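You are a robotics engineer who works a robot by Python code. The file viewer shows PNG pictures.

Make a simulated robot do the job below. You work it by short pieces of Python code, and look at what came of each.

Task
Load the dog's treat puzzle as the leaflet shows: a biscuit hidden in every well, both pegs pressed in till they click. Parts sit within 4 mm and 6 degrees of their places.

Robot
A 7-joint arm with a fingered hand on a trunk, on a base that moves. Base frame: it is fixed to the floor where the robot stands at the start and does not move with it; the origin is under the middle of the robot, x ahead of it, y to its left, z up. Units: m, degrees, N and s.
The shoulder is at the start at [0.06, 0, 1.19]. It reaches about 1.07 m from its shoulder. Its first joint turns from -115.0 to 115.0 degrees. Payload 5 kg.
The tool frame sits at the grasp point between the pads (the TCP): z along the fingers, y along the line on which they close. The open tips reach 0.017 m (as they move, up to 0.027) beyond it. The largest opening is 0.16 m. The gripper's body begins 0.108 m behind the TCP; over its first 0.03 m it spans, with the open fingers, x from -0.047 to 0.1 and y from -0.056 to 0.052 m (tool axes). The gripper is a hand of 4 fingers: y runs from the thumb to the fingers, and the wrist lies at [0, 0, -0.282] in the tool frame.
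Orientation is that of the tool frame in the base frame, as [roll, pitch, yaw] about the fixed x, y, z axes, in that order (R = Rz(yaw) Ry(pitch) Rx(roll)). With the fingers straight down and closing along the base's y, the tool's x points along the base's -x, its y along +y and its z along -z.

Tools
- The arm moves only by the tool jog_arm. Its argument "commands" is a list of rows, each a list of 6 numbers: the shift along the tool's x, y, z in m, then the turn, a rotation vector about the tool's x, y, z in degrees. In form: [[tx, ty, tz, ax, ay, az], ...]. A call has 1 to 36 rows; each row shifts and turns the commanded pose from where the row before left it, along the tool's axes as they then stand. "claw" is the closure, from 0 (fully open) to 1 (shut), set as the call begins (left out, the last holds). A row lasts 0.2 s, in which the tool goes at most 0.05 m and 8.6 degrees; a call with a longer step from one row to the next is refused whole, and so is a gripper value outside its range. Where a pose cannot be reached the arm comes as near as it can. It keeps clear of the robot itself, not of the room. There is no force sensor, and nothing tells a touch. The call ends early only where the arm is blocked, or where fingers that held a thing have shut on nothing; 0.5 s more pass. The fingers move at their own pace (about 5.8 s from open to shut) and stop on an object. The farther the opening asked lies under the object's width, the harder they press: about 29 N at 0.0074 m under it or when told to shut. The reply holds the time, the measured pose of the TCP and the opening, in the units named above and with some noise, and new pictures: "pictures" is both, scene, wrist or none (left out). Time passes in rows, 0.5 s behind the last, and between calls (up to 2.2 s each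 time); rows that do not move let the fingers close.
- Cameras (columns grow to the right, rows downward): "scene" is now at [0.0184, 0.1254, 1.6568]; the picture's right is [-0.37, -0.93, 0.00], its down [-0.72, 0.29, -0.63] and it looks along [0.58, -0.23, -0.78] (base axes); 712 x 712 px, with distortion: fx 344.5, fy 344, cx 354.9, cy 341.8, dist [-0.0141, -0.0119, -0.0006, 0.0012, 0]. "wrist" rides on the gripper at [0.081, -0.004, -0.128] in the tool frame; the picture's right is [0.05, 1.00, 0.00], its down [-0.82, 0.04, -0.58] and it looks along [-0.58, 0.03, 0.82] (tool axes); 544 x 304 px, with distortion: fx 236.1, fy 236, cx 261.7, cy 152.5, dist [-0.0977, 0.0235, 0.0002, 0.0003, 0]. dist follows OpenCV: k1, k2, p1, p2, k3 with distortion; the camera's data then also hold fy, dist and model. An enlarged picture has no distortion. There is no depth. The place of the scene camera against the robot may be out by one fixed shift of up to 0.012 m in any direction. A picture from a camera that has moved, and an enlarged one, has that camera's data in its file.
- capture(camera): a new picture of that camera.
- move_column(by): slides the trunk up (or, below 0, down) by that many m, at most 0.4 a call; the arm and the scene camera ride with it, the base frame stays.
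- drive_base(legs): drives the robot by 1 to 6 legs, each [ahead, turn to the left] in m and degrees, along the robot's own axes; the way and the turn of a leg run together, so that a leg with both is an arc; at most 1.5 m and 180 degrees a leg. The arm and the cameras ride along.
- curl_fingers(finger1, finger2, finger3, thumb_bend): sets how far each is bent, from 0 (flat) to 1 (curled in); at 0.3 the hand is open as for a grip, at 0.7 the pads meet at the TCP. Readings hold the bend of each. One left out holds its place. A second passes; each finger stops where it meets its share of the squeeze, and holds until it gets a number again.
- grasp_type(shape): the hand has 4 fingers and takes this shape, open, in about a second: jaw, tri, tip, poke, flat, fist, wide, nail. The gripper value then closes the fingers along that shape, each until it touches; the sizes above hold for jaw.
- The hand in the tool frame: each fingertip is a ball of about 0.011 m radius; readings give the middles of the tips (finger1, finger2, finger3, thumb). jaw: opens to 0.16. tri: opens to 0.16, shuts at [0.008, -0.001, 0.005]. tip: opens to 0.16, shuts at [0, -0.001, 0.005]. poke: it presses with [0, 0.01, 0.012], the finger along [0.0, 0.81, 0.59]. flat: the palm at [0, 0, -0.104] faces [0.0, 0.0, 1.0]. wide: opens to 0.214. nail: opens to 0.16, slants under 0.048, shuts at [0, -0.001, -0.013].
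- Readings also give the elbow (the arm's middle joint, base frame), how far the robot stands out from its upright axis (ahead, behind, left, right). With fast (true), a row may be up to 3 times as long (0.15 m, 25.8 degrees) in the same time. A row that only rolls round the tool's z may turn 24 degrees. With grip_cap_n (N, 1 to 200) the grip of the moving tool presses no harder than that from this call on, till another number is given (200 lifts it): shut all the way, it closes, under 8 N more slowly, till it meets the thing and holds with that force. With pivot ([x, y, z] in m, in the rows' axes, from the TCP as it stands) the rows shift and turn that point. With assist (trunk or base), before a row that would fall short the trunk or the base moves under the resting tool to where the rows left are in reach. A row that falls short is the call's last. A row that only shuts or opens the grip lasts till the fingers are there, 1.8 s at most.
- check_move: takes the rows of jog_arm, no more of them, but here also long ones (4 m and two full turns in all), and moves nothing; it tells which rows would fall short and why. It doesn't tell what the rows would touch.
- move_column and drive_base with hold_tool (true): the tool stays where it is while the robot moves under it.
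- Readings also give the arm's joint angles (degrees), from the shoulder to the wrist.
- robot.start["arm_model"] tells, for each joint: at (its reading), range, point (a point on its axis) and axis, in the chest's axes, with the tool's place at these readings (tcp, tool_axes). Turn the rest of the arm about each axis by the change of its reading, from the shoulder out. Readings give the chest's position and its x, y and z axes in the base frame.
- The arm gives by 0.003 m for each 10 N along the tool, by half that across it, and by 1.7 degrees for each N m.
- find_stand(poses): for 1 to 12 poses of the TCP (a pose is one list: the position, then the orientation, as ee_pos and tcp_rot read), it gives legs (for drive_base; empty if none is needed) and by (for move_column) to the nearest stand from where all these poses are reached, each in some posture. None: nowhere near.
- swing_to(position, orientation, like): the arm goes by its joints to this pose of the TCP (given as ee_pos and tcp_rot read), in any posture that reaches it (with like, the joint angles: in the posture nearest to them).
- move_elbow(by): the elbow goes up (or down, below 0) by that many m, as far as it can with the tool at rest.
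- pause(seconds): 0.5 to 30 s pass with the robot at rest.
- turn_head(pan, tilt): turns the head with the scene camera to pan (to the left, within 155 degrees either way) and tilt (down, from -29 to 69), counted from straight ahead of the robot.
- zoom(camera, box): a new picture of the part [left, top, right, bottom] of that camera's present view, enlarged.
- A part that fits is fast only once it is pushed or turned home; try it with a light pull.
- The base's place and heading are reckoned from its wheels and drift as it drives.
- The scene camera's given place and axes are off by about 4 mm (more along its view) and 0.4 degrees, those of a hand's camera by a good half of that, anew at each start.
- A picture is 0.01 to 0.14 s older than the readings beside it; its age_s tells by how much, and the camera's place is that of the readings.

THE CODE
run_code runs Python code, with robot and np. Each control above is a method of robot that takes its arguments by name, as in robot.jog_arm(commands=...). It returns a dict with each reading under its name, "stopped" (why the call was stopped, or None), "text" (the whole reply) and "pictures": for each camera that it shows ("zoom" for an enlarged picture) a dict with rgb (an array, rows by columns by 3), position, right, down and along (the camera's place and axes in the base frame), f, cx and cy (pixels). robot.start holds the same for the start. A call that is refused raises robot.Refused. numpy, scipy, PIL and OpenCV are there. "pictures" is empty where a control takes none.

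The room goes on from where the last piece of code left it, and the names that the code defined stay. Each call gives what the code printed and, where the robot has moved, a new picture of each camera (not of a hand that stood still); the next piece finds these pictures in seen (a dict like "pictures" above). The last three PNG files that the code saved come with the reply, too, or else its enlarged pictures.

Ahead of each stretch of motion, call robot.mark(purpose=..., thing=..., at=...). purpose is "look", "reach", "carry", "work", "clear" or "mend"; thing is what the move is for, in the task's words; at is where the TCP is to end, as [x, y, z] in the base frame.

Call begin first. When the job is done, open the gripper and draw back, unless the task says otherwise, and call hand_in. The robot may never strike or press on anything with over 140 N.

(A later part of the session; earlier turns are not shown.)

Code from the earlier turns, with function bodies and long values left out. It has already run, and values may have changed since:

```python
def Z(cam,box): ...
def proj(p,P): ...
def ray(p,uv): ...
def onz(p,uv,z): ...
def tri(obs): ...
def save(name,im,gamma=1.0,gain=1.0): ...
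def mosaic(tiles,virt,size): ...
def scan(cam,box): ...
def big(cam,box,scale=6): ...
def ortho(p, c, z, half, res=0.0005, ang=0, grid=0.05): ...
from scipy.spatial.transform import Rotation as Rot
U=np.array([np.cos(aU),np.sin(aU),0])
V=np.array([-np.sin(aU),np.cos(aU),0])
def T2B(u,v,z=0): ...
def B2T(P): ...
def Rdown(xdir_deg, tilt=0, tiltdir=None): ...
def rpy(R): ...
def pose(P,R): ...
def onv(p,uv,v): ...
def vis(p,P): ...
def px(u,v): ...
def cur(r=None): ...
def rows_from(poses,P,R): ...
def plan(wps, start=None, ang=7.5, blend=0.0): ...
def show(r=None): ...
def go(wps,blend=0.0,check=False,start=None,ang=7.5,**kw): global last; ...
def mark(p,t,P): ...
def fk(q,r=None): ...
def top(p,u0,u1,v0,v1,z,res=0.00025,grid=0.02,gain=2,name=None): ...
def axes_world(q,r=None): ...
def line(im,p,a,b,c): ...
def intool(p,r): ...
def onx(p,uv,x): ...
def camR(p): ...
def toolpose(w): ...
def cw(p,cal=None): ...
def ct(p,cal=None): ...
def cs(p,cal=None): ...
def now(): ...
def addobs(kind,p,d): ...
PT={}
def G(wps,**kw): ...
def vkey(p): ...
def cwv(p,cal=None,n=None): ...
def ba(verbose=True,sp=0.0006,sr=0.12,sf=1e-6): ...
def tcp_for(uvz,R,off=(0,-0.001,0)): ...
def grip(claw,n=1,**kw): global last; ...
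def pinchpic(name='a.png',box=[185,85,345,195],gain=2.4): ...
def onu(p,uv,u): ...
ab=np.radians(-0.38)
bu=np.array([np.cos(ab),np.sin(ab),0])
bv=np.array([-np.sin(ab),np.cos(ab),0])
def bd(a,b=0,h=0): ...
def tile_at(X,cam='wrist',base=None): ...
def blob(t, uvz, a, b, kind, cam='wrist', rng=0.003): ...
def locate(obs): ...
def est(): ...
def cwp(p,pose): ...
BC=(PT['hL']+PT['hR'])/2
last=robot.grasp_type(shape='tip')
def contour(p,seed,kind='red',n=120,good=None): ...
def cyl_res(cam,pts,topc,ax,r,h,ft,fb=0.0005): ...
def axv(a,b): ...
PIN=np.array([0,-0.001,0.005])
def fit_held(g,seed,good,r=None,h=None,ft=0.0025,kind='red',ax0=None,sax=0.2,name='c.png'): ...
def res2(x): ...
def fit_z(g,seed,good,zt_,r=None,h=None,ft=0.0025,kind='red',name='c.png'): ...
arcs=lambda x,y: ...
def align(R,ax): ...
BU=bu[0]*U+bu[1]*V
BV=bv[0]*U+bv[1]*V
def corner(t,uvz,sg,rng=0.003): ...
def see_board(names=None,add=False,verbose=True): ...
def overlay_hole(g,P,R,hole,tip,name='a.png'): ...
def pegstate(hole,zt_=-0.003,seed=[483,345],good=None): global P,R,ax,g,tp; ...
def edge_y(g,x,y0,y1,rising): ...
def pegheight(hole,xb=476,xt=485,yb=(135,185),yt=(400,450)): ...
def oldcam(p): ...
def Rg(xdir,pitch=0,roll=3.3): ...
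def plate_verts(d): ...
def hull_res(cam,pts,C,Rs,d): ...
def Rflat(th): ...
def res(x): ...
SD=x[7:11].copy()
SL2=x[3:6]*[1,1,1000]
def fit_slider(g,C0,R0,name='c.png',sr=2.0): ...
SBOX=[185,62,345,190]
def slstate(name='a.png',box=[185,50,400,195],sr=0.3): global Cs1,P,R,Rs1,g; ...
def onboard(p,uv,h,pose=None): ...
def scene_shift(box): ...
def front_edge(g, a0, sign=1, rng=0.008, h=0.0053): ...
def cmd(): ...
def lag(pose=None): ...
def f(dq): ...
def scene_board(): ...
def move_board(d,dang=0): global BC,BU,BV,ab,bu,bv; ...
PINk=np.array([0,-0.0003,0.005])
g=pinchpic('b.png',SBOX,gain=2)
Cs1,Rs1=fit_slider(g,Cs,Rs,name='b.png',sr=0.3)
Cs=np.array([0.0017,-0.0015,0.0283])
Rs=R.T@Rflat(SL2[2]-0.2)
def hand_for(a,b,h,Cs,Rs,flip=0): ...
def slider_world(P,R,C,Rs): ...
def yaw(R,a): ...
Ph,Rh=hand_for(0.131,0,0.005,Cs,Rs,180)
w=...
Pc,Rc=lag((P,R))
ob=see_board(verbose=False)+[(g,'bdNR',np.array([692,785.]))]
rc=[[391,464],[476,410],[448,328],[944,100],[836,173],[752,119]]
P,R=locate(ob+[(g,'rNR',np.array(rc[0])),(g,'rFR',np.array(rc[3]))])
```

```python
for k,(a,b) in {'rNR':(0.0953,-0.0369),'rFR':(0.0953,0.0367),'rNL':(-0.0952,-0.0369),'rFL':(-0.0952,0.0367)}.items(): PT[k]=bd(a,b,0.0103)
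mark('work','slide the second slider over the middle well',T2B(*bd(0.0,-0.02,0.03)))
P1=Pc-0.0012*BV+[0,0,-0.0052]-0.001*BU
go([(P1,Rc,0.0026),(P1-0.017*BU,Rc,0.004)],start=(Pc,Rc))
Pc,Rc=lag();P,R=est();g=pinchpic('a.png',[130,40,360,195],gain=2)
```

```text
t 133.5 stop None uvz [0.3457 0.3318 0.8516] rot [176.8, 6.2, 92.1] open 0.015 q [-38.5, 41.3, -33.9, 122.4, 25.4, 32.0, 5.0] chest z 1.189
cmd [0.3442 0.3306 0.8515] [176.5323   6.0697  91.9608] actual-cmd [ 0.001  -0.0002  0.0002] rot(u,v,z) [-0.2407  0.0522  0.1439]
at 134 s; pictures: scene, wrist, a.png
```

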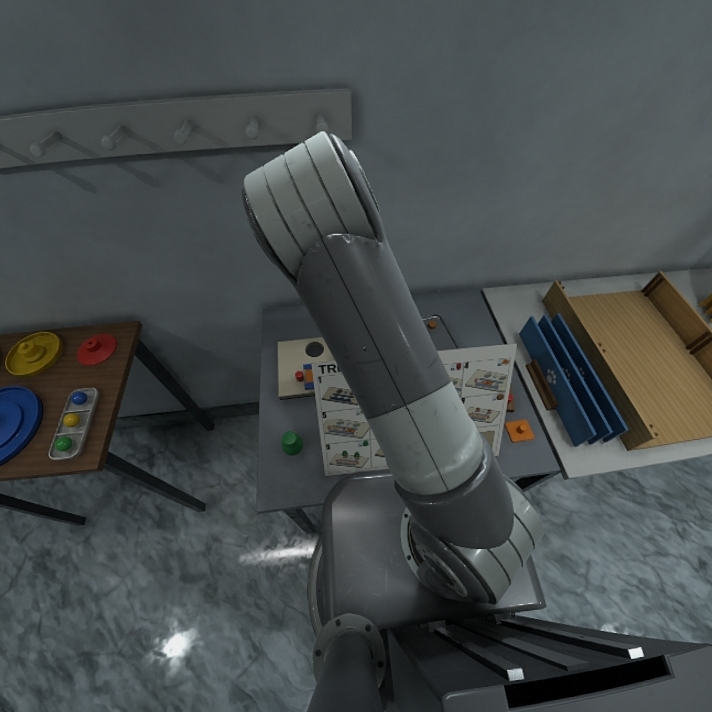

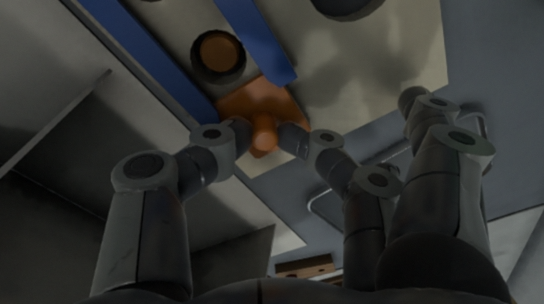

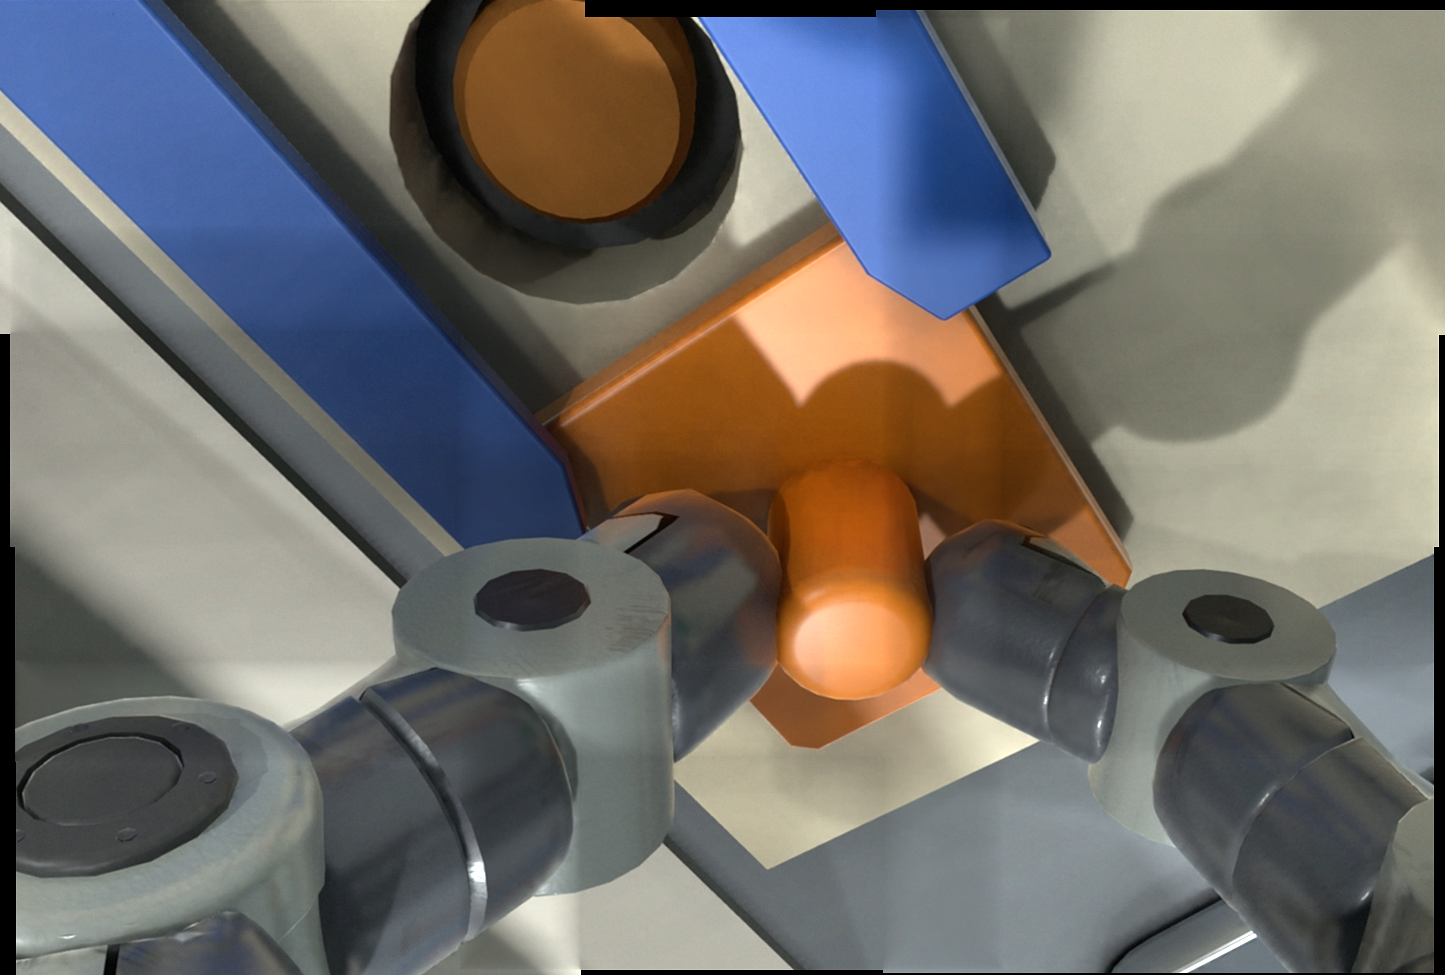

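```python
grip(0.82,grip_cap_n=15)
F2=np.array(last['fingertips'][1]);Rp=Rg(144,3,-5)
fp=lambda a,b,h:tcp_for(bd(a,b,h),Rp,F2)
print('thumb',B2T(fp(0.1,0.003,0.0265)+Rp@last['fingertips'][3])-BC)
go([(fp(0.135,0.016,0.027),Rp,0.005),(fp(0.137,0.003,0.0265),None,0.006),(fp(0.105,0.002,0.0265),None,0.005)],start=(Pc,Rc),ang=4)
Pc,Rc=lag();P,R=est();g=pinchpic('a.png',[130,40,360,195],gain=2)
```

```text
t 135.0 stop None uvz [0.3449 0.332  0.852 ] rot [176.8, 6.2, 92.1] open 0.0294 q [-38.4, 41.3, -33.9, 122.3, 25.4, 32.0, 4.9] chest z 1.189
[-0.0001, 0.0247, 0.0067] [-0.0004, -0.0255, 0.0029] [0.02, 0.63, 0.03, 0.63]
thumb [ 0.0707 -0.0376  0.0347]
t 138.0 stop None uvz [0.3257 0.315  0.8574] rot [-174.8, 3.0, 91.8] open 0.0296 q [-32.8, 39.8, -30.3, 121.1, 25.8, 40.7, -1.8] chest z 1.1895
cmd [0.3247 0.3146 0.8589] [-174.904     3.0033   91.8785] actual-cmd [ 0.0012 -0.0002 -0.0014] rot(u,v,z) [-0.1289 -0.0037 -0.1063]
at 138 s; pictures: scene, wrist, a.png
```

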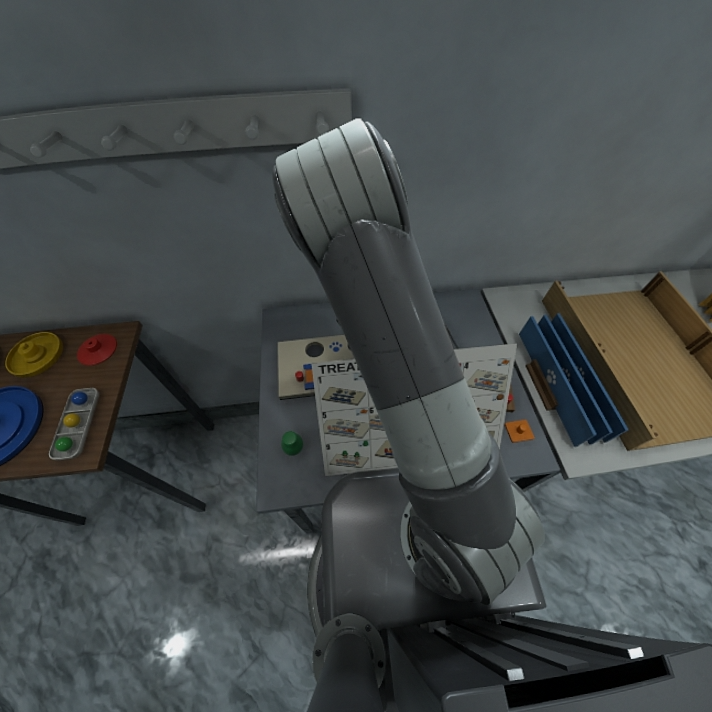

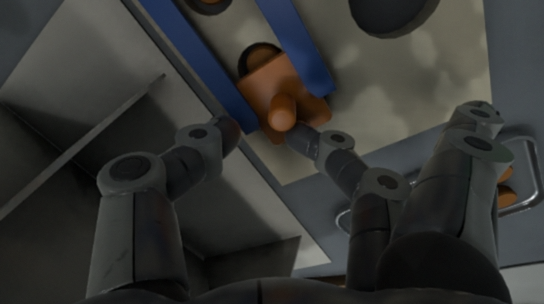

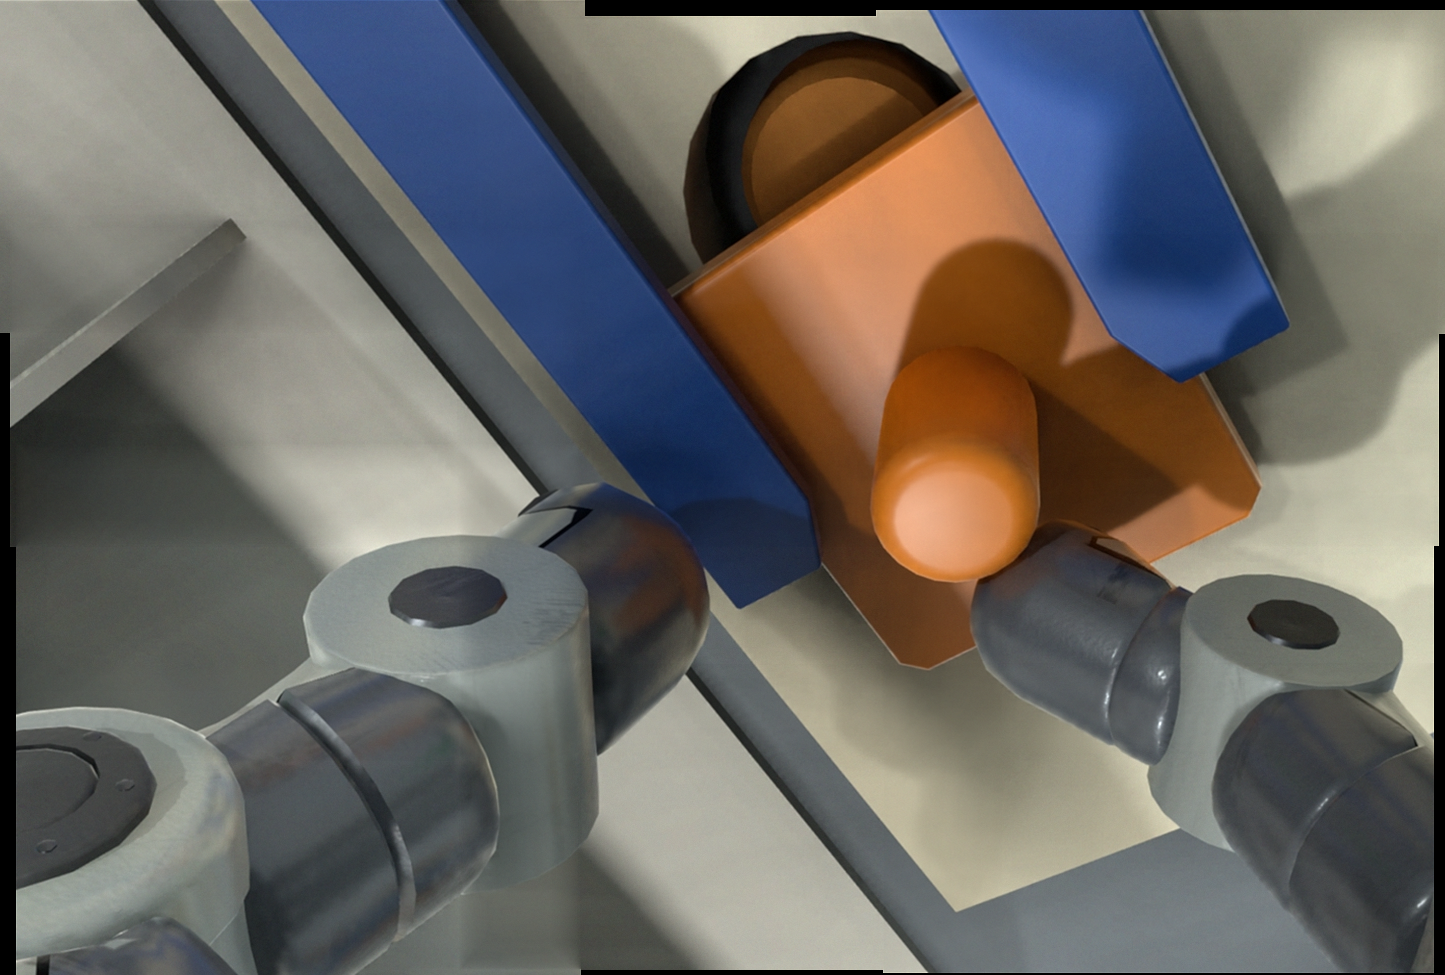

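```python
P,R=locate(see_board(verbose=False)+[(g,'rNR',np.array([740,609.])),(g,'rFR',np.array([1289,326.]))])
e=onboard(g,[[690,303],[975,103]],0.0053);a=e[:,0].mean()+SD[0]/2;print(e,a,onboard(g,[[953,517]],0.027))
dfin=0.105-a
go([(fp(0.015+dfin,0.002,0.027),Rp,0.011),(fp(0.003+dfin,0.002,0.027),None,0.004)],start=(Pc,Rc))
ob=see_board(verbose=False);print([o[1] for o in ob]);P,R=locate(ob);Pc,Rc=lag((P,R));g=pinchpic('a.png',[170,10,380,175],gain=2)
```

```text
noise [ 0.0014  0.0015 -0.0001] [-0.0343 -0.0353  0.0096] max res 0.89 sd [0.0001 0.0002 0.0003] TCP [0.3256 0.316  0.8576]
[[ 0.0604 -0.0199]
 [ 0.0587  0.0187]] 0.08930752397432824 [[ 0.0894 -0.0012]]
t 140.5 stop None uvz [0.2358 0.3165 0.8586] rot [-174.8, 3.0, 91.8] open 0.0295 q [-42.7, 40.6, -29.4, 118.6, 25.6, 42.5, 8.8] chest z 1.1895
['hR', 'paw', 'p1', 'p2', 'p3', 'p4', 'bdNR']
noise [ 0.0016  0.0008 -0.0008] [-0.0088  0.013  -0.0524] max res 0.75 sd [0.0001 0.0001 0.0003] TCP [0.2368 0.3173 0.8584]
cmd [0.2377 0.3151 0.859 ] [-174.991     3.037    91.7851] actual-cmd [-0.0009  0.0022 -0.0006] rot(u,v,z) [-0.2266 -0.034  -0.043 ]
at 140 s; pictures: scene, wrist, a.png
```

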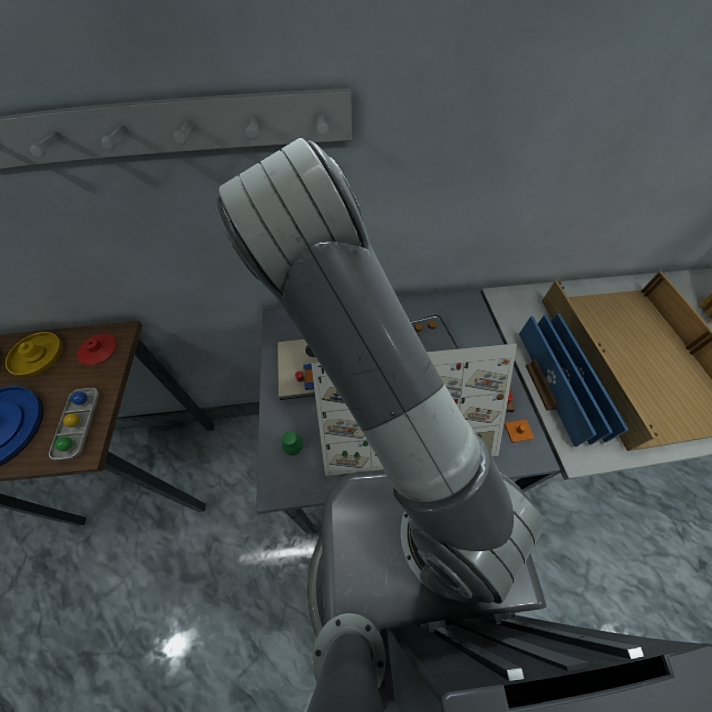

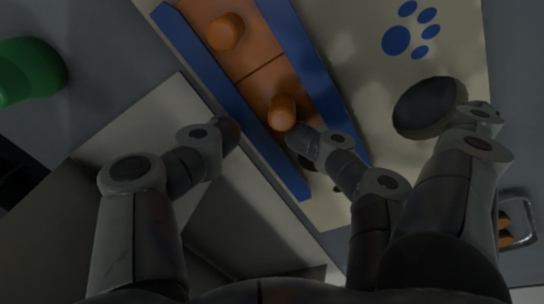

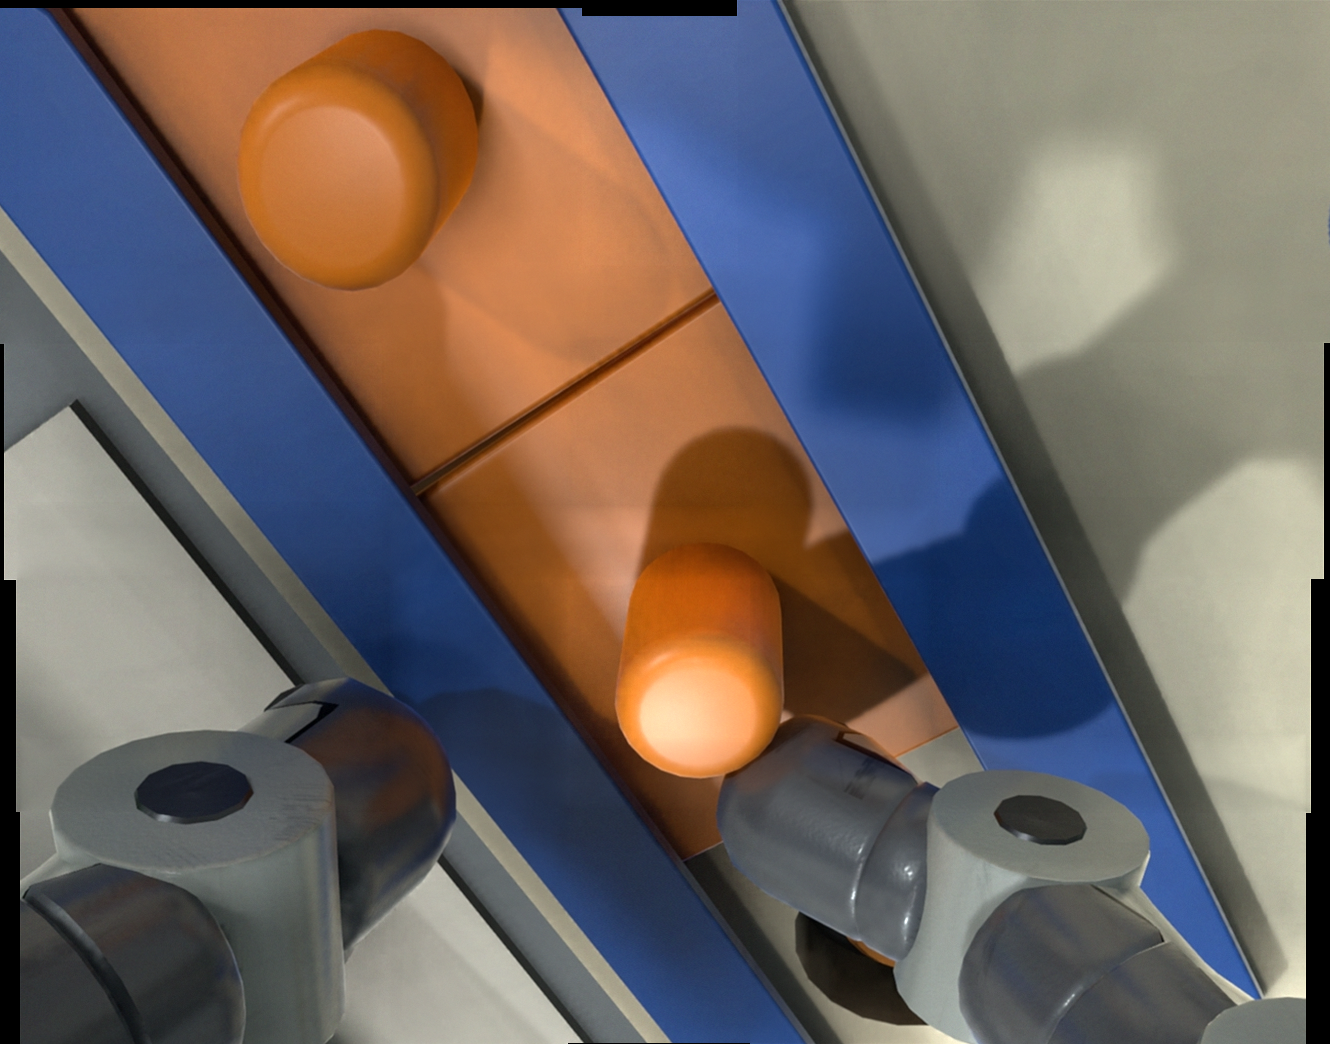

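```python
print('knobs',onboard(g,[[333,180],[698,712]],0.027));print('rear edge',onboard(g,[[686,860],[958,727]],0.0053)[:,0]-SD[0]/2,'sl1 rear',onboard(g,[[415,486],[713,290]],0.0053)[:,0]-SD[0]/2)
# coarse hand model against the leaflet, peg and blue boards
def hand_pts(droop=False):
    S=[]
    for x in np.linspace(-0.035,0.035,4):
        for y in np.linspace(-0.042,0.04,4):
            for z in(-0.122,-0.152):S.append([x,y,z,0.016])
    S+=[[0.084,-0.004,-0.128,0.02],[0.06,-0.004,-0.135,0.014],[-0.05,0,-0.18,0.02],[0,0,-0.19,0.046],[0,0,-0.23,0.05],[0,0,-0.282,0.068]]
    for x in(-0.03,0.03):
        for tipp in([0.124,-0.015],[0.098,0.003]):
            for t in np.linspace(0,1,7):S.append([x,0.04+(tipp[0]-0.04)*t,-0.11+(tipp[1]+0.11)*t,0.014])
    S+=[[0,0.026,0.005,0.014],[0,0.045,-0.015,0.015],[0,0.06,-0.05,0.016],[0,-0.027,0.004,0.015],[0,-0.045,-0.015,0.017],[0,-0.06,-0.05,0.02],[0,-0.05,-0.09,0.018]]
    return np.array(S)
HP=hand_pts()
def obstacles():
    o={}
    s,t=np.meshgrid(np.linspace(0,1,90),np.linspace(0,1,64));s=s.reshape(-1,1);t=t.reshape(-1,1)
    o['leaflet']=np.array([0.169,0.079,0.80])+s*[0.4225,-0.012,0]+t*[0.004,0.152,0.266]
    st=[]
    for u0,v0 in((0.258,0.253),(0.511,0.246)):
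        for z in np.linspace(0,0.205,42):
            for v in np.arange(v0-0.177+0.572*z,v0-0.283*z,0.004): st.append([u0,v,0.80+z])
    o['props']=np.array(st)
    v,z=np.meshgrid(np.linspace(0.04,0.415,80),np.linspace(0.8,0.92,25));o['blue']=np.concatenate([np.c_[np.full(v.size,u),v.ravel(),z.ravel()] for u in(0.778,0.81,0.84)])
    a,z=np.meshgrid(np.linspace(0,6.28,16),np.linspace(0.816,0.8435,8));o['pegB']=np.c_[0.6554+0.0103*np.cos(a).ravel(),0.1959+0.0103*np.sin(a).ravel(),z.ravel()]
    u,z=np.meshgrid(np.linspace(0,0.8,120),np.linspace(0.8,1.3,80));o['wall']=np.c_[u.ravel(),np.full(u.size,0.62),z.ravel()]
    from scipy.spatial import cKDTree
    return {k:cKDTree(v) for k,v in o.items()}
OB=obstacles()
def clear(poses,verbose=True):
    out={}
    for i,(P_,R_) in enumerate(poses):
        X=B2T(P_+HP[:,:3]@R_.T)
        for k,t in OB.items():
            d=t.query(X)[0]-HP[:,3];j=d.argmin()
            if k not in out or d[j]<out[k][0]: out[k]=(round(float(d[j]),3),i,HP[j,:3].round(2).tolist())
    if verbose: print({k:v for k,v in out.items() if v[0]<0.04})
    return out
for xd,pt,rl in((180,-15,3.3),(180,-20,3.3),(180,-25,3.3),(165,-20,3.3),(195,-20,3.3),(200,-15,3.3),(0,0,3.3),(0,6,3.3),(-30,6,3.3),(-45,6,3.3)):
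    Rx=Rg(xd,pt,rl);print(xd,pt,end=' ');clear([(tcp_for([0.668,0.117,0.8235+dz],Rx,PIN),Rx) for dz in(0,0.03,0.06)])
```

```text
knobs [[-0.0611 -0.0012]
 [ 0.0009 -0.0007]]
rear edge [ 0.0007 -0.0003] sl1 rear [-0.0604 -0.0608]
180 -15 {'leaflet': (0.039, 0, [0.08, -0.0, -0.13]), 'blue': (0.03, 0, [-0.04, -0.04, -0.12]), 'pegB': (-0.001, 0, [0.03, 0.09, -0.02])}
180 -20 {'blue': (0.019, 0, [-0.04, 0.04, -0.12]), 'pegB': (-0.001, 0, [0.03, 0.1, 0.0])}
180 -25 {'blue': (0.008, 0, [-0.04, 0.04, -0.12]), 'pegB': (-0.001, 0, [0.03, 0.1, 0.0])}
165 -20 {'blue': (0.014, 0, [-0.04, 0.04, -0.12]), 'pegB': (0.003, 0, [0.03, 0.1, 0.0])}
195 -20 {'blue': (0.01, 0, [-0.04, -0.04, -0.12]), 'pegB': (0.006, 0, [-0.03, 0.1, 0.0])}
200 -15 {'leaflet': (0.03, 2, [0.03, 0.07, -0.05]), 'blue': (0.019, 0, [-0.04, -0.04, -0.12]), 'pegB': (-0.002, 0, [-0.03, 0.09, -0.02])}
0 0 {'leaflet': (0.023, 1, [-0.04, -0.04, -0.12]), 'blue': (0.025, 0, [0.08, -0.0, -0.13]), 'pegB': (0.009, 0, [0.0, -0.04, -0.02])}
0 6 {'leaflet': (0.036, 1, [-0.04, -0.04, -0.12]), 'blue': (0.01, 0, [0.08, -0.0, -0.13]), 'pegB': (0.01, 0, [0.0, -0.04, -0.02])}
-30 6 {'leaflet': (0.021, 0, [-0.03, 0.1, 0.0]), 'blue': (0.013, 0, [0.08, -0.0, -0.13]), 'pegB': (0.028, 0, [0.0, -0.04, -0.02])}
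-45 6 {'leaflet': (0.003, 0, [-0.03, 0.1, 0.0]), 'blue': (0.023, 0, [0.08, -0.0, -0.13]), 'pegB': (0.039, 0, [0.0, -0.04, -0.02])}
at 140 s; pictures: none, as the robot has not moved
```

```python
RS=Rg(189,-10)
tg=tcp_for([0.668,0.117,0.8238],RS,PIN)
w=[(Pc+[0,0,0.014]+0.008*U+0.004*V,Rc,0.008),(T2B(0.40,0.345,0.885),Rg(165,-2,0),0.028),(T2B(0.705,0.335,0.89),RS,0.03),(T2B(0.705,0.125,0.888),None,0.024),(tg+[0,0,0.05],None,0.012),(tg+[0,0,0.022],None,0.009)]
clear(plan(w,(Pc,Rc),blend=0.04));go(w,start=(Pc,Rc),blend=0.04,check=True)
```

```text
{'leaflet': (0.032, 24, [0.08, -0.0, -0.13]), 'blue': (0.034, 26, [-0.03, 0.07, -0.05]), 'pegB': (0.012, 36, [-0.03, 0.1, 0.0])}
37 every row is in reach
fingertips at the last pose, as now bent (base frame): [[0.846, -0.389, 0.882], [0.798, -0.477, 0.853], [0.89, -0.428, 0.874], [0.762, -0.515, 0.851]]
at 140 s; pictures: scene, wrist
```

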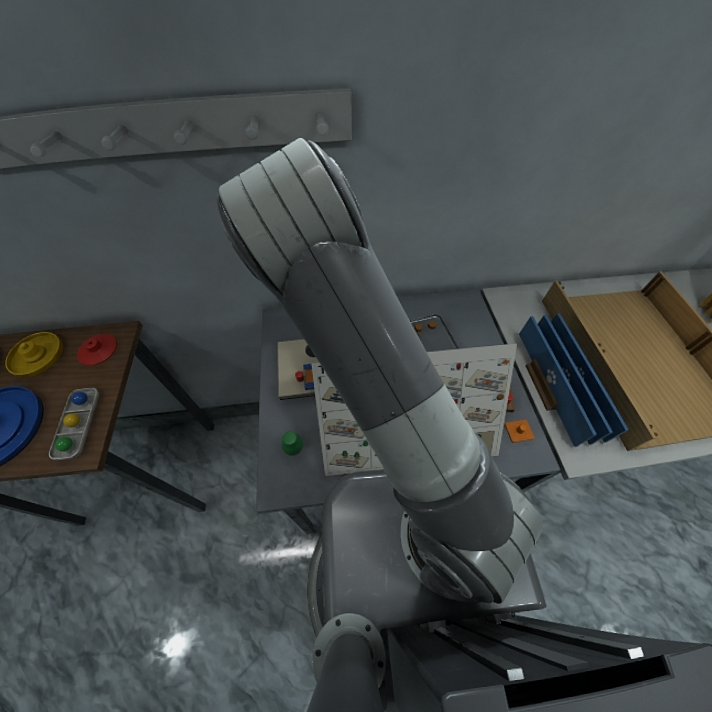

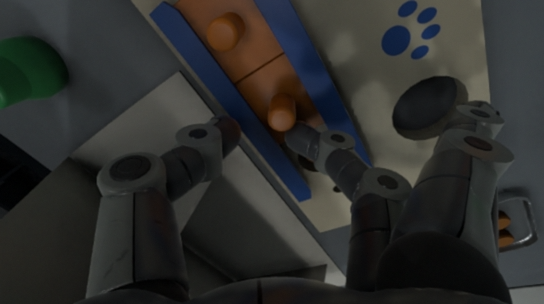

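```python
w[2]=(w[2][0],w[2][1],0.031)
mark('reach','third slider',tg)
go(w,start=(Pc,Rc),blend=0.04)
Pc,Rc=lag();P,R=est();P=(P+Pc)/2
g=pinchpic('a.png',[185,62,345,200],gain=2)
Cs,Rs=fit_slider(g,R.T@(T2B(0.668,0.117,0.80)-P),R.T@Rflat(0.6),name='a.png',sr=0.3)
print('slider',B2T(P+R@Cs),last['fingertips']);slider_world(P,R,Cs,Rs)
```

```text
t 148.1 stop None uvz [0.667  0.1175 0.8508] rot [176.6, -10.3, 136.5] open 0.0295 q [45.1, 35.6, -12.9, 125.7, 19.6, 35.9, -103.0] chest z 1.1897
cmd [0.668  0.1169 0.8508] [176.7182 -10.0555 136.7793] actual-cmd [-0.0009  0.001   0.0004] rot(u,v,z) [ 0.0541  0.1969 -0.2872]
in tool [-0.0097 -0.0035  0.0521] change [-0.0003 -0.0001  0.0021] [ 0.0333  0.2444 -0.1553] inl 242
slider [0.6679 0.117  0.7979] [[0.03, 0.1232, -0.0124], [-0.0001, 0.0247, 0.0067], [-0.0302, 0.1244, -0.015], [0.0002, -0.028, 0.0046]]
slider on board (a,b,h) [ 0.4356 -0.2129 -0.0253] rot xyz [-0.0354  0.2322  1.0526]
at 148 s; pictures: scene, wrist, a.png
```

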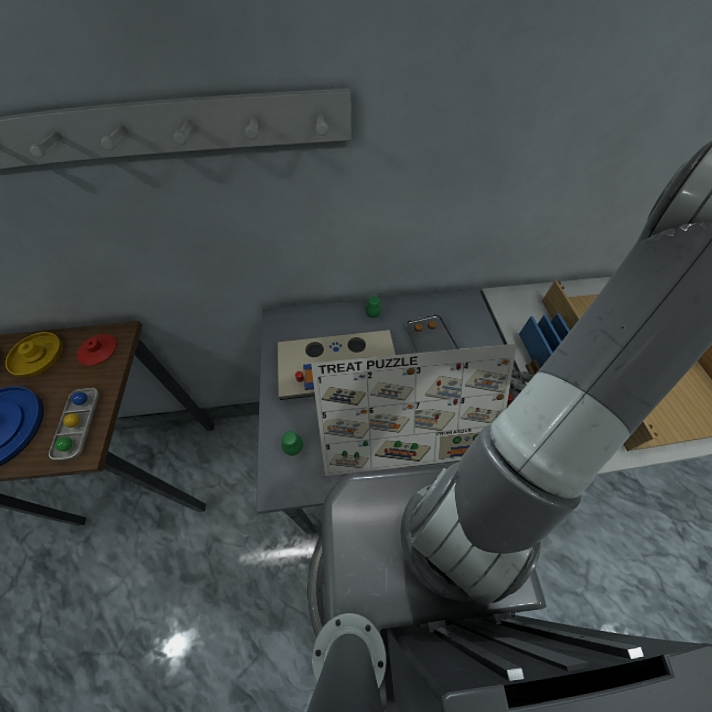

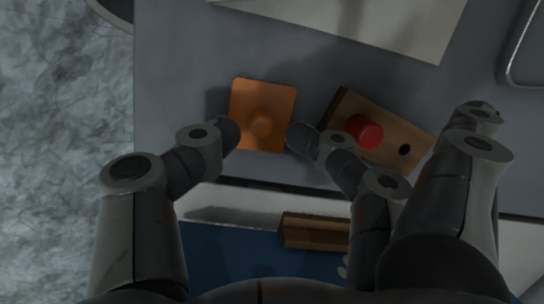

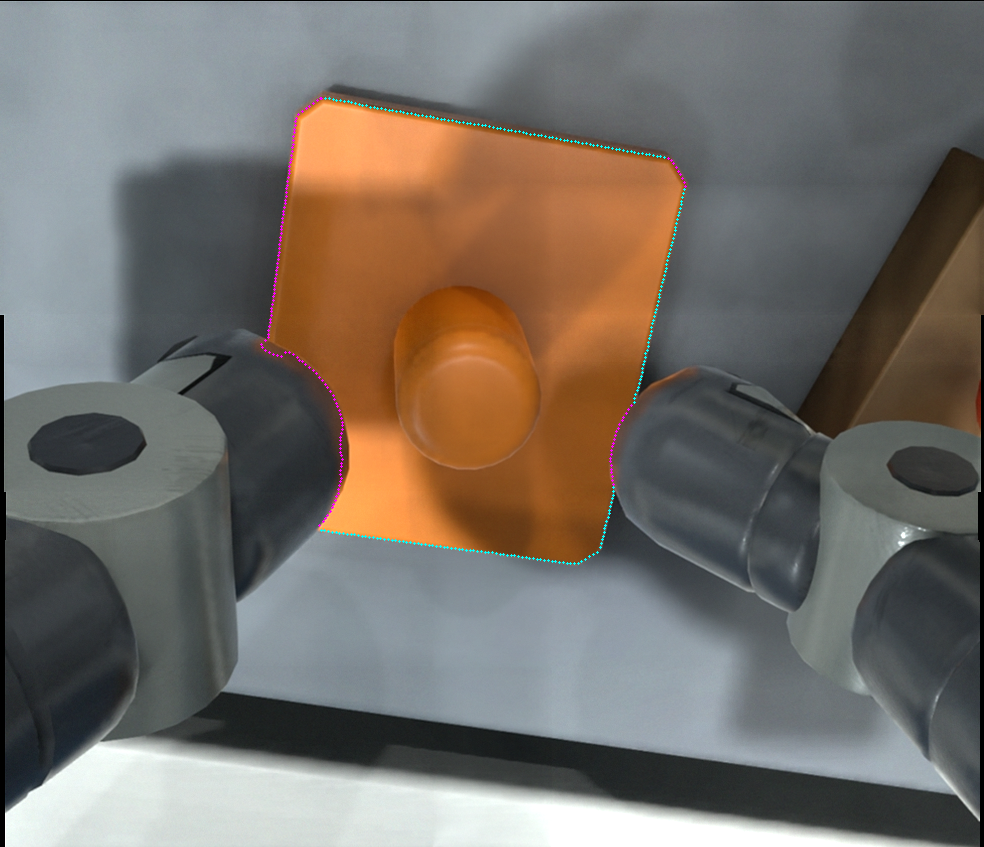

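```python
c=cwp(g,(P,R));q=B2T(onz(c,[[310,109],[676,171],[591,558]],0.805));print(np.linalg.norm(q[1]-q[0])+0.0029,np.linalg.norm(q[2]-q[1])+0.0029,(q[0]+q[2])/2,B2T(onz(c,[469,408],0.8267)))
Cw=T2B(*((q[0]+q[2])/2)[:2],0.7997)
go([(Cw+[0,0,0.0238]-RS@PINk+(Pc-P),RS,0.006)],start=(Pc,Rc))
Pc,Rc=lag();P,R=est();g=pinchpic('a.png',SBOX,gain=2)
Cs,Rs=fit_slider(g,R.T@(Cw-P),R.T@Rflat(0.7),name='a.png',sr=0.15)
print('knob at pinch height, in tool',Cs+Rs[:,2]*(0.005-Cs[2])/Rs[2,2],'h',(0.005-Cs[2])/Rs[2,2],last['fingertips'][1::2])
```

```text
0.05119870795799025 0.05963306217607986 [0.6672 0.1169 0.805 ] [[0.6682 0.1168 0.8267]]
t 149.3 stop None uvz [0.6681 0.1168 0.8279] rot [176.6, -10.3, 136.5] open 0.0295 q [46.8, 38.9, -11.1, 124.9, 21.8, 32.9, -103.9] chest z 1.1897
cmd [0.6686 0.1167 0.8283] [176.7048  -9.9922 136.8015] actual-cmd [-0.0003  0.0002 -0.0003] rot(u,v,z) [ 0.052   0.2268 -0.3151]
in tool [-0.0051 -0.0014  0.0292] change [-0.0011  0.0001  0.0012] [-0.0152  0.0379 -0.0248] inl 214
knob at pinch height, in tool [-0.0008  0.      0.005 ] h 0.024667014323409252 [[-0.0001, 0.0247, 0.0067], [0.0002, -0.028, 0.0046]]
at 149 s; pictures: scene, wrist, a.png
```

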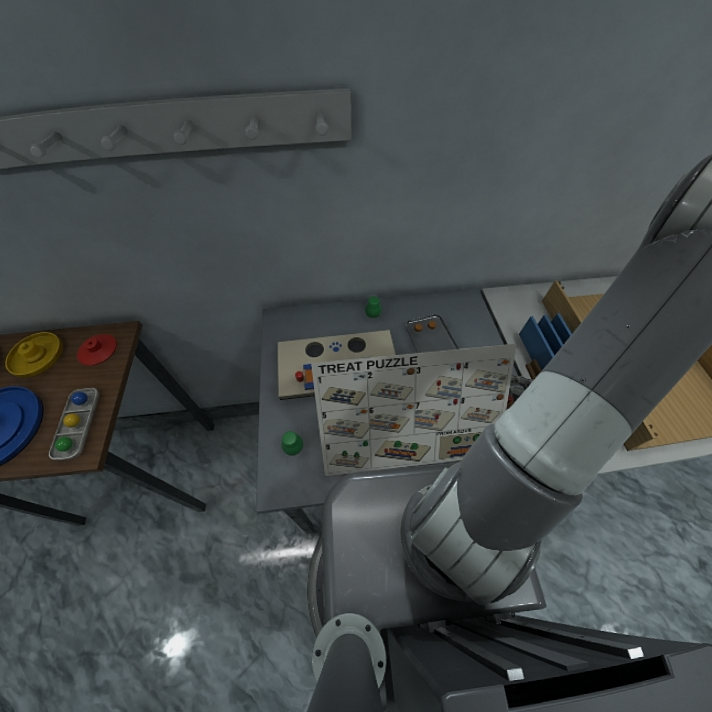

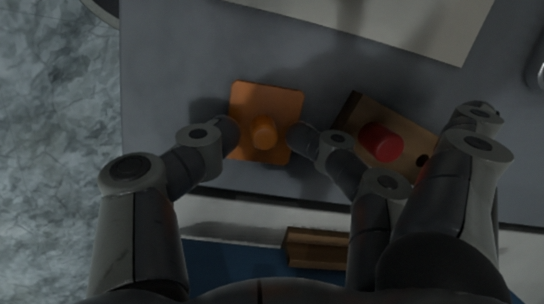

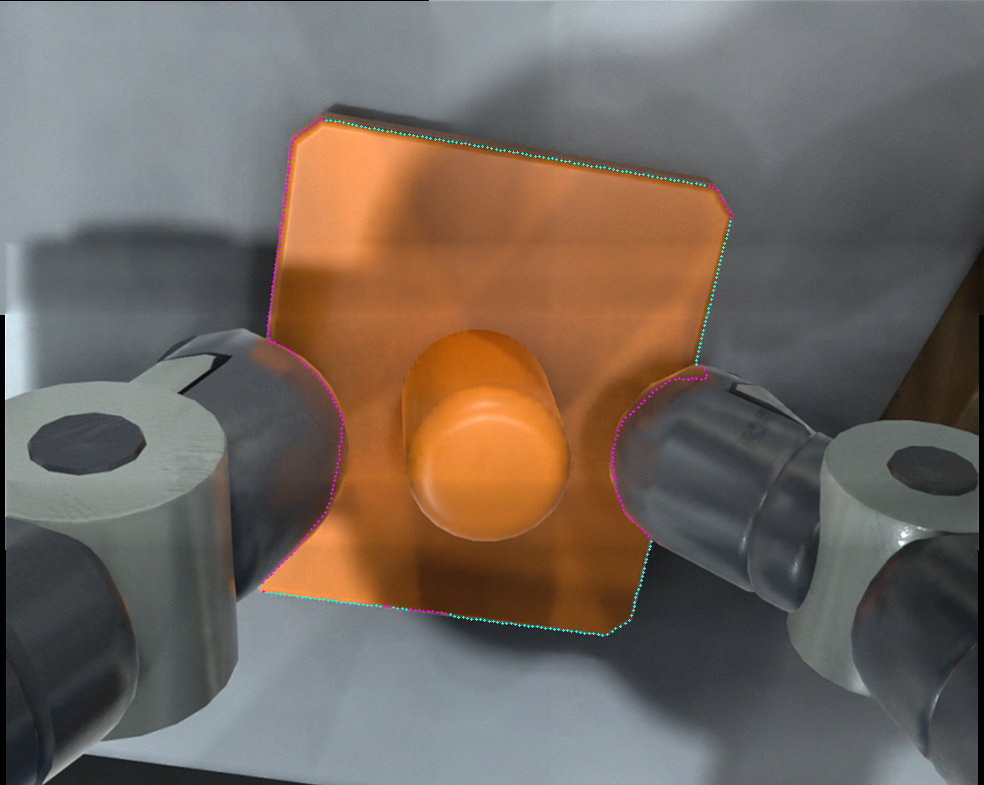

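```python
Rs=R.T@Rflat(0.7);Cs=np.array([-0.0043,-0.0014,0.028])
grip(1.0,grip_cap_n=10)
mark('carry','third slider to the right end of the rails',T2B(*bd(0.132,0,0.028)))
go([(Pc+[0,0,0.016],Rc,0.008),(Pc+[0,0,0.045]+0.004*U,Rc,0.015)],start=(Pc,Rc));P,R=est()
g=pinchpic('b.png',SBOX,gain=2);Cs1,Rs1=fit_slider(g,Cs,Rs,name='b.png',sr=0.3);slider_world(P,R,Cs1,Rs1)
```

```text
t 150.8 stop None uvz [0.668  0.1168 0.8279] rot [176.6, -10.2, 136.5] open 0.014 q [46.8, 38.9, -11.1, 124.9, 21.9, 32.8, -103.9] chest z 1.1897
[0.0002, 0.0171, 0.0059] [-0.0001, -0.018, 0.0038] [0.14, 0.67, 0.12, 0.67]
t 152.0 stop None uvz [0.6723 0.1162 0.8742] rot [176.6, -10.0, 136.6] open 0.0139 q [43.3, 32.8, -15.5, 125.5, 17.5, 39.6, -103.2] chest z 1.1891
in tool [-0.0049 -0.0014  0.0289] change [-0.0006  0.      0.0009] [-0.0823  0.1216  0.026 ] inl 171
slider on board (a,b,h) [ 0.44   -0.2128  0.0202] rot xyz [ 0.1481 -0.0318  0.9928]
at 152 s; pictures: scene, wrist, b.png
```

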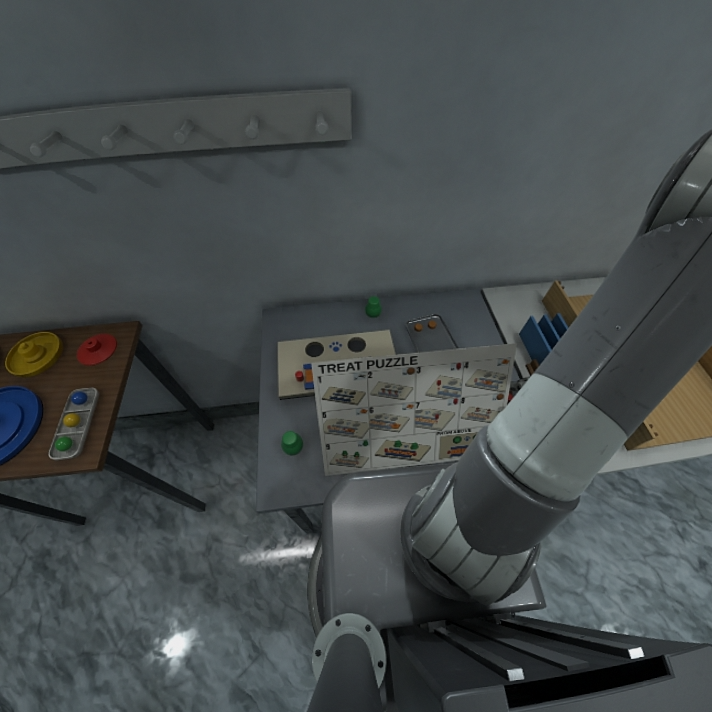

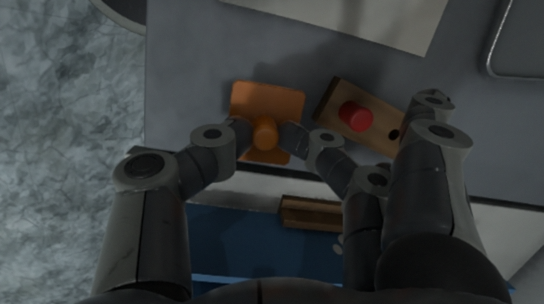

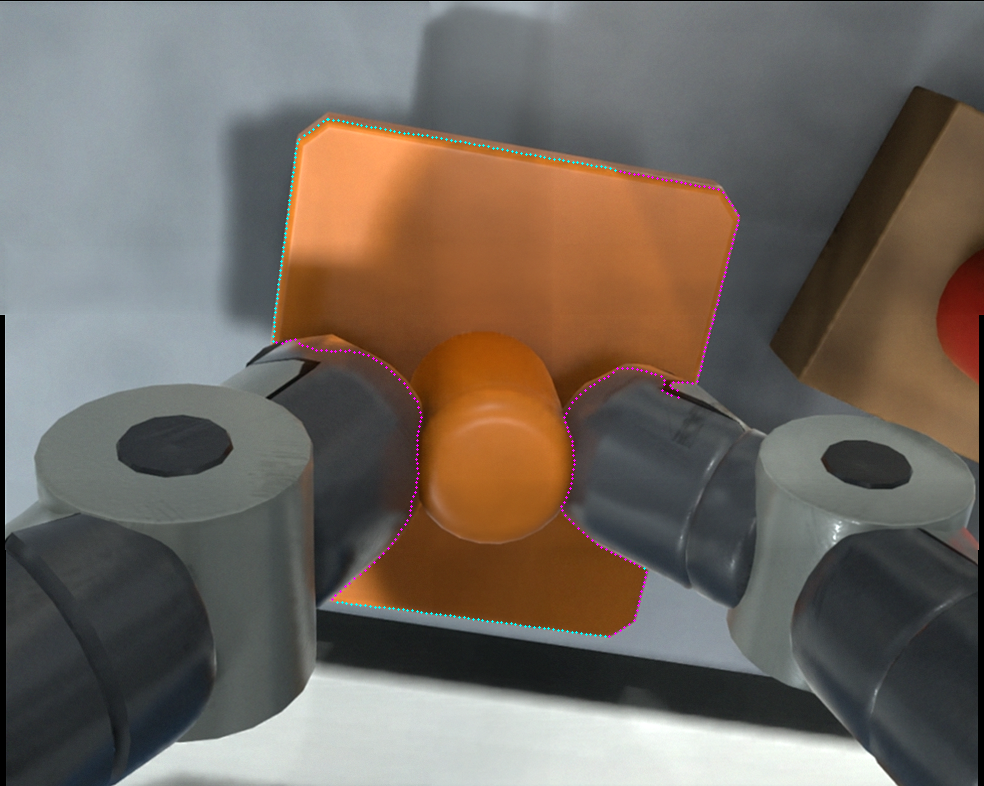

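```python
Cs=np.array([-0.0045,-0.0008,0.028])
Pc,Rc=cmd();Ph,Rh=hand_for(0.131,0,0.005,Cs,Rs,0)
w=[(T2B(0.705,0.128,0.891),Rc,0.014),(T2B(0.705,0.335,0.891),None,0.024),(Ph+[0,0,0.02]+0.012*U,Rh,0.028),(Ph,None,0.008)]
c=clear(plan(w,(Pc,Rc),blend=0.035));assert min(v[0] for v in c.values())>0.015
go(w,start=(Pc,Rc),blend=0.035)
slstate(box=[130,40,360,195],sr=0.15);Pc,Rc=lag((P,R));slider_world(P,R,Cs,Rs)
```

```text
{'leaflet': (0.032, 6, [0.08, -0.0, -0.13]), 'blue': (0.035, 4, [-0.03, 0.08, -0.03]), 'pegB': (0.031, 0, [0.03, 0.1, 0.0])}
t 157.7 stop None uvz [0.3646 0.3299 0.8571] rot [176.8, -10.3, 135.5] open 0.0139 q [-0.5, 34.6, -6.3, 124.6, 29.0, 28.6, -55.9] chest z 1.1895
[]
in tool [-0.005  -0.0014  0.0291] change [-0.0005 -0.0006  0.0011] [-0.0428  0.0262  0.1157] inl 184
slider on board (a,b,h) [ 0.1314 -0.0009  0.0041] rot xyz [-0.0543  0.0313 -0.1861]
cmd [0.3647 0.33   0.8564] [176.6036 -10.1768 135.533 ] actual-cmd [0.0003 0.0002 0.0005] rot(u,v,z) [-0.0889  0.0255 -0.0752]
slider on board (a,b,h) [ 0.131  -0.0005  0.0052] rot xyz [-0.0714 -0.0043 -0.0664]
at 158 s; pictures: scene, wrist, a.png
```

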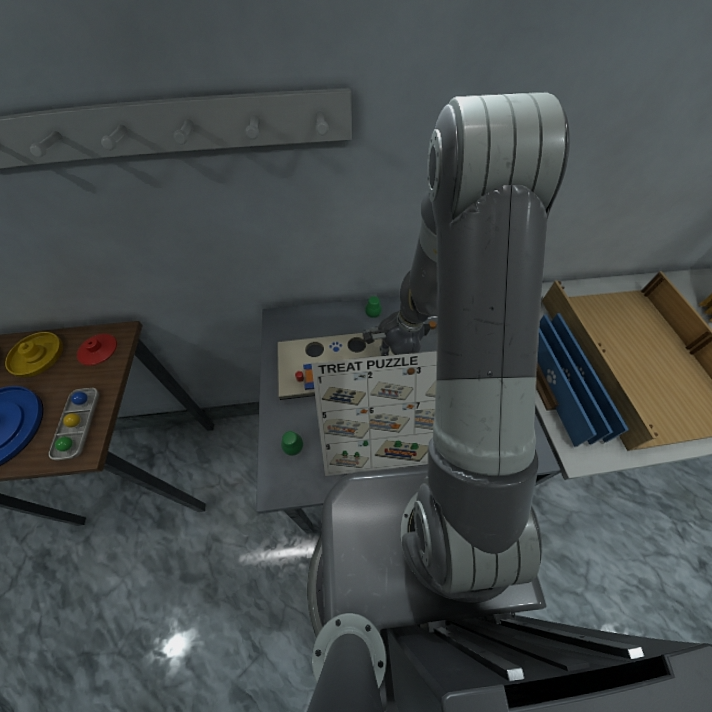

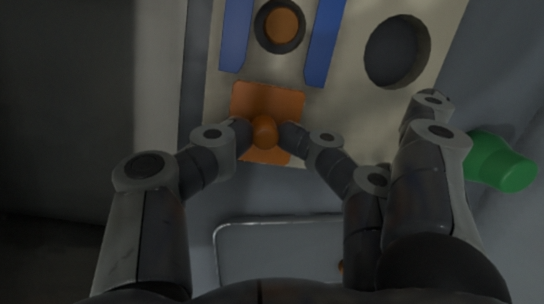

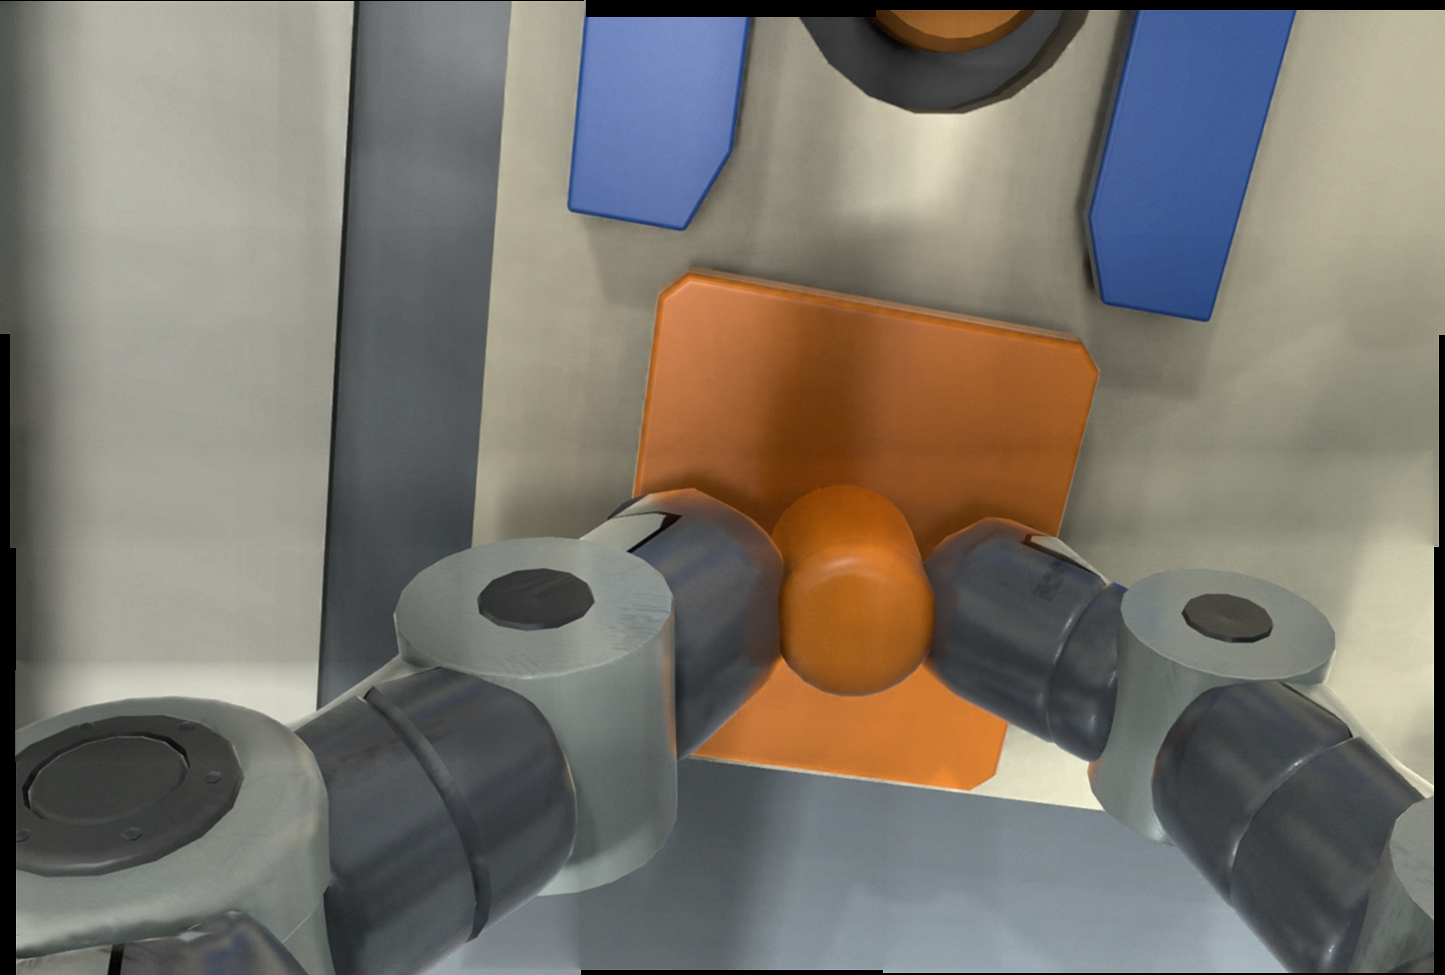

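```python
P,R=locate([(g,'rNR',np.array([567,211.])),(g,'rFR',np.array([1210,322.]))])
abh,e=slider_world(P,R,Cs,Rs);ed=onboard(g,[[657,296],[635,490],[1099,372],[1060,530]],abh[2]+0.005);print(ed)
db=-ed[:,1].mean();assert abs(db)<0.002
mark('work','slide the third slider over the right well',T2B(*bd(0.075,0.025,0.03)))
P1=Pc+db*BV+[0,0,-(abh[2]+0.0052)/2-0.0001]-0.001*BU
go([(P1,Rc,0.0027),(P1+(0.1135-abh[0]+0.001)*BU,Rc,0.004)],start=(Pc,Rc))
Pc,Rc=lag();P,R=est();g=pinchpic('a.png',[130,40,360,195],gain=2)
```

```text
noise [-0.0007  0.0009 -0.0014] [-0.0048 -0.0014 -0.0283] max res 0.37 sd [0.0001 0.0001 0.0003] TCP [0.3642 0.3305 0.8551]
slider on board (a,b,h) [ 0.1302 -0.0001  0.0035] rot xyz [ 0.0465 -0.0789 -0.1718]
[[ 0.103  -0.0263]
 [ 0.1258 -0.0262]
 [ 0.1032  0.0259]
 [ 0.1228  0.0259]]
t 159.4 stop None uvz [0.3486 0.3297 0.8525] rot [176.6, -10.2, 135.6] open 0.0139 q [-1.9, 34.9, -5.6, 125.0, 30.0, 27.3, -54.4] chest z 1.1895
cmd [0.3482 0.3301 0.852 ] [176.6066 -10.2221 135.5321] actual-cmd [0.001  0.     0.0004] rot(u,v,z) [-0.0316 -0.009  -0.0421]
at 159 s; pictures: scene, wrist, a.png
```

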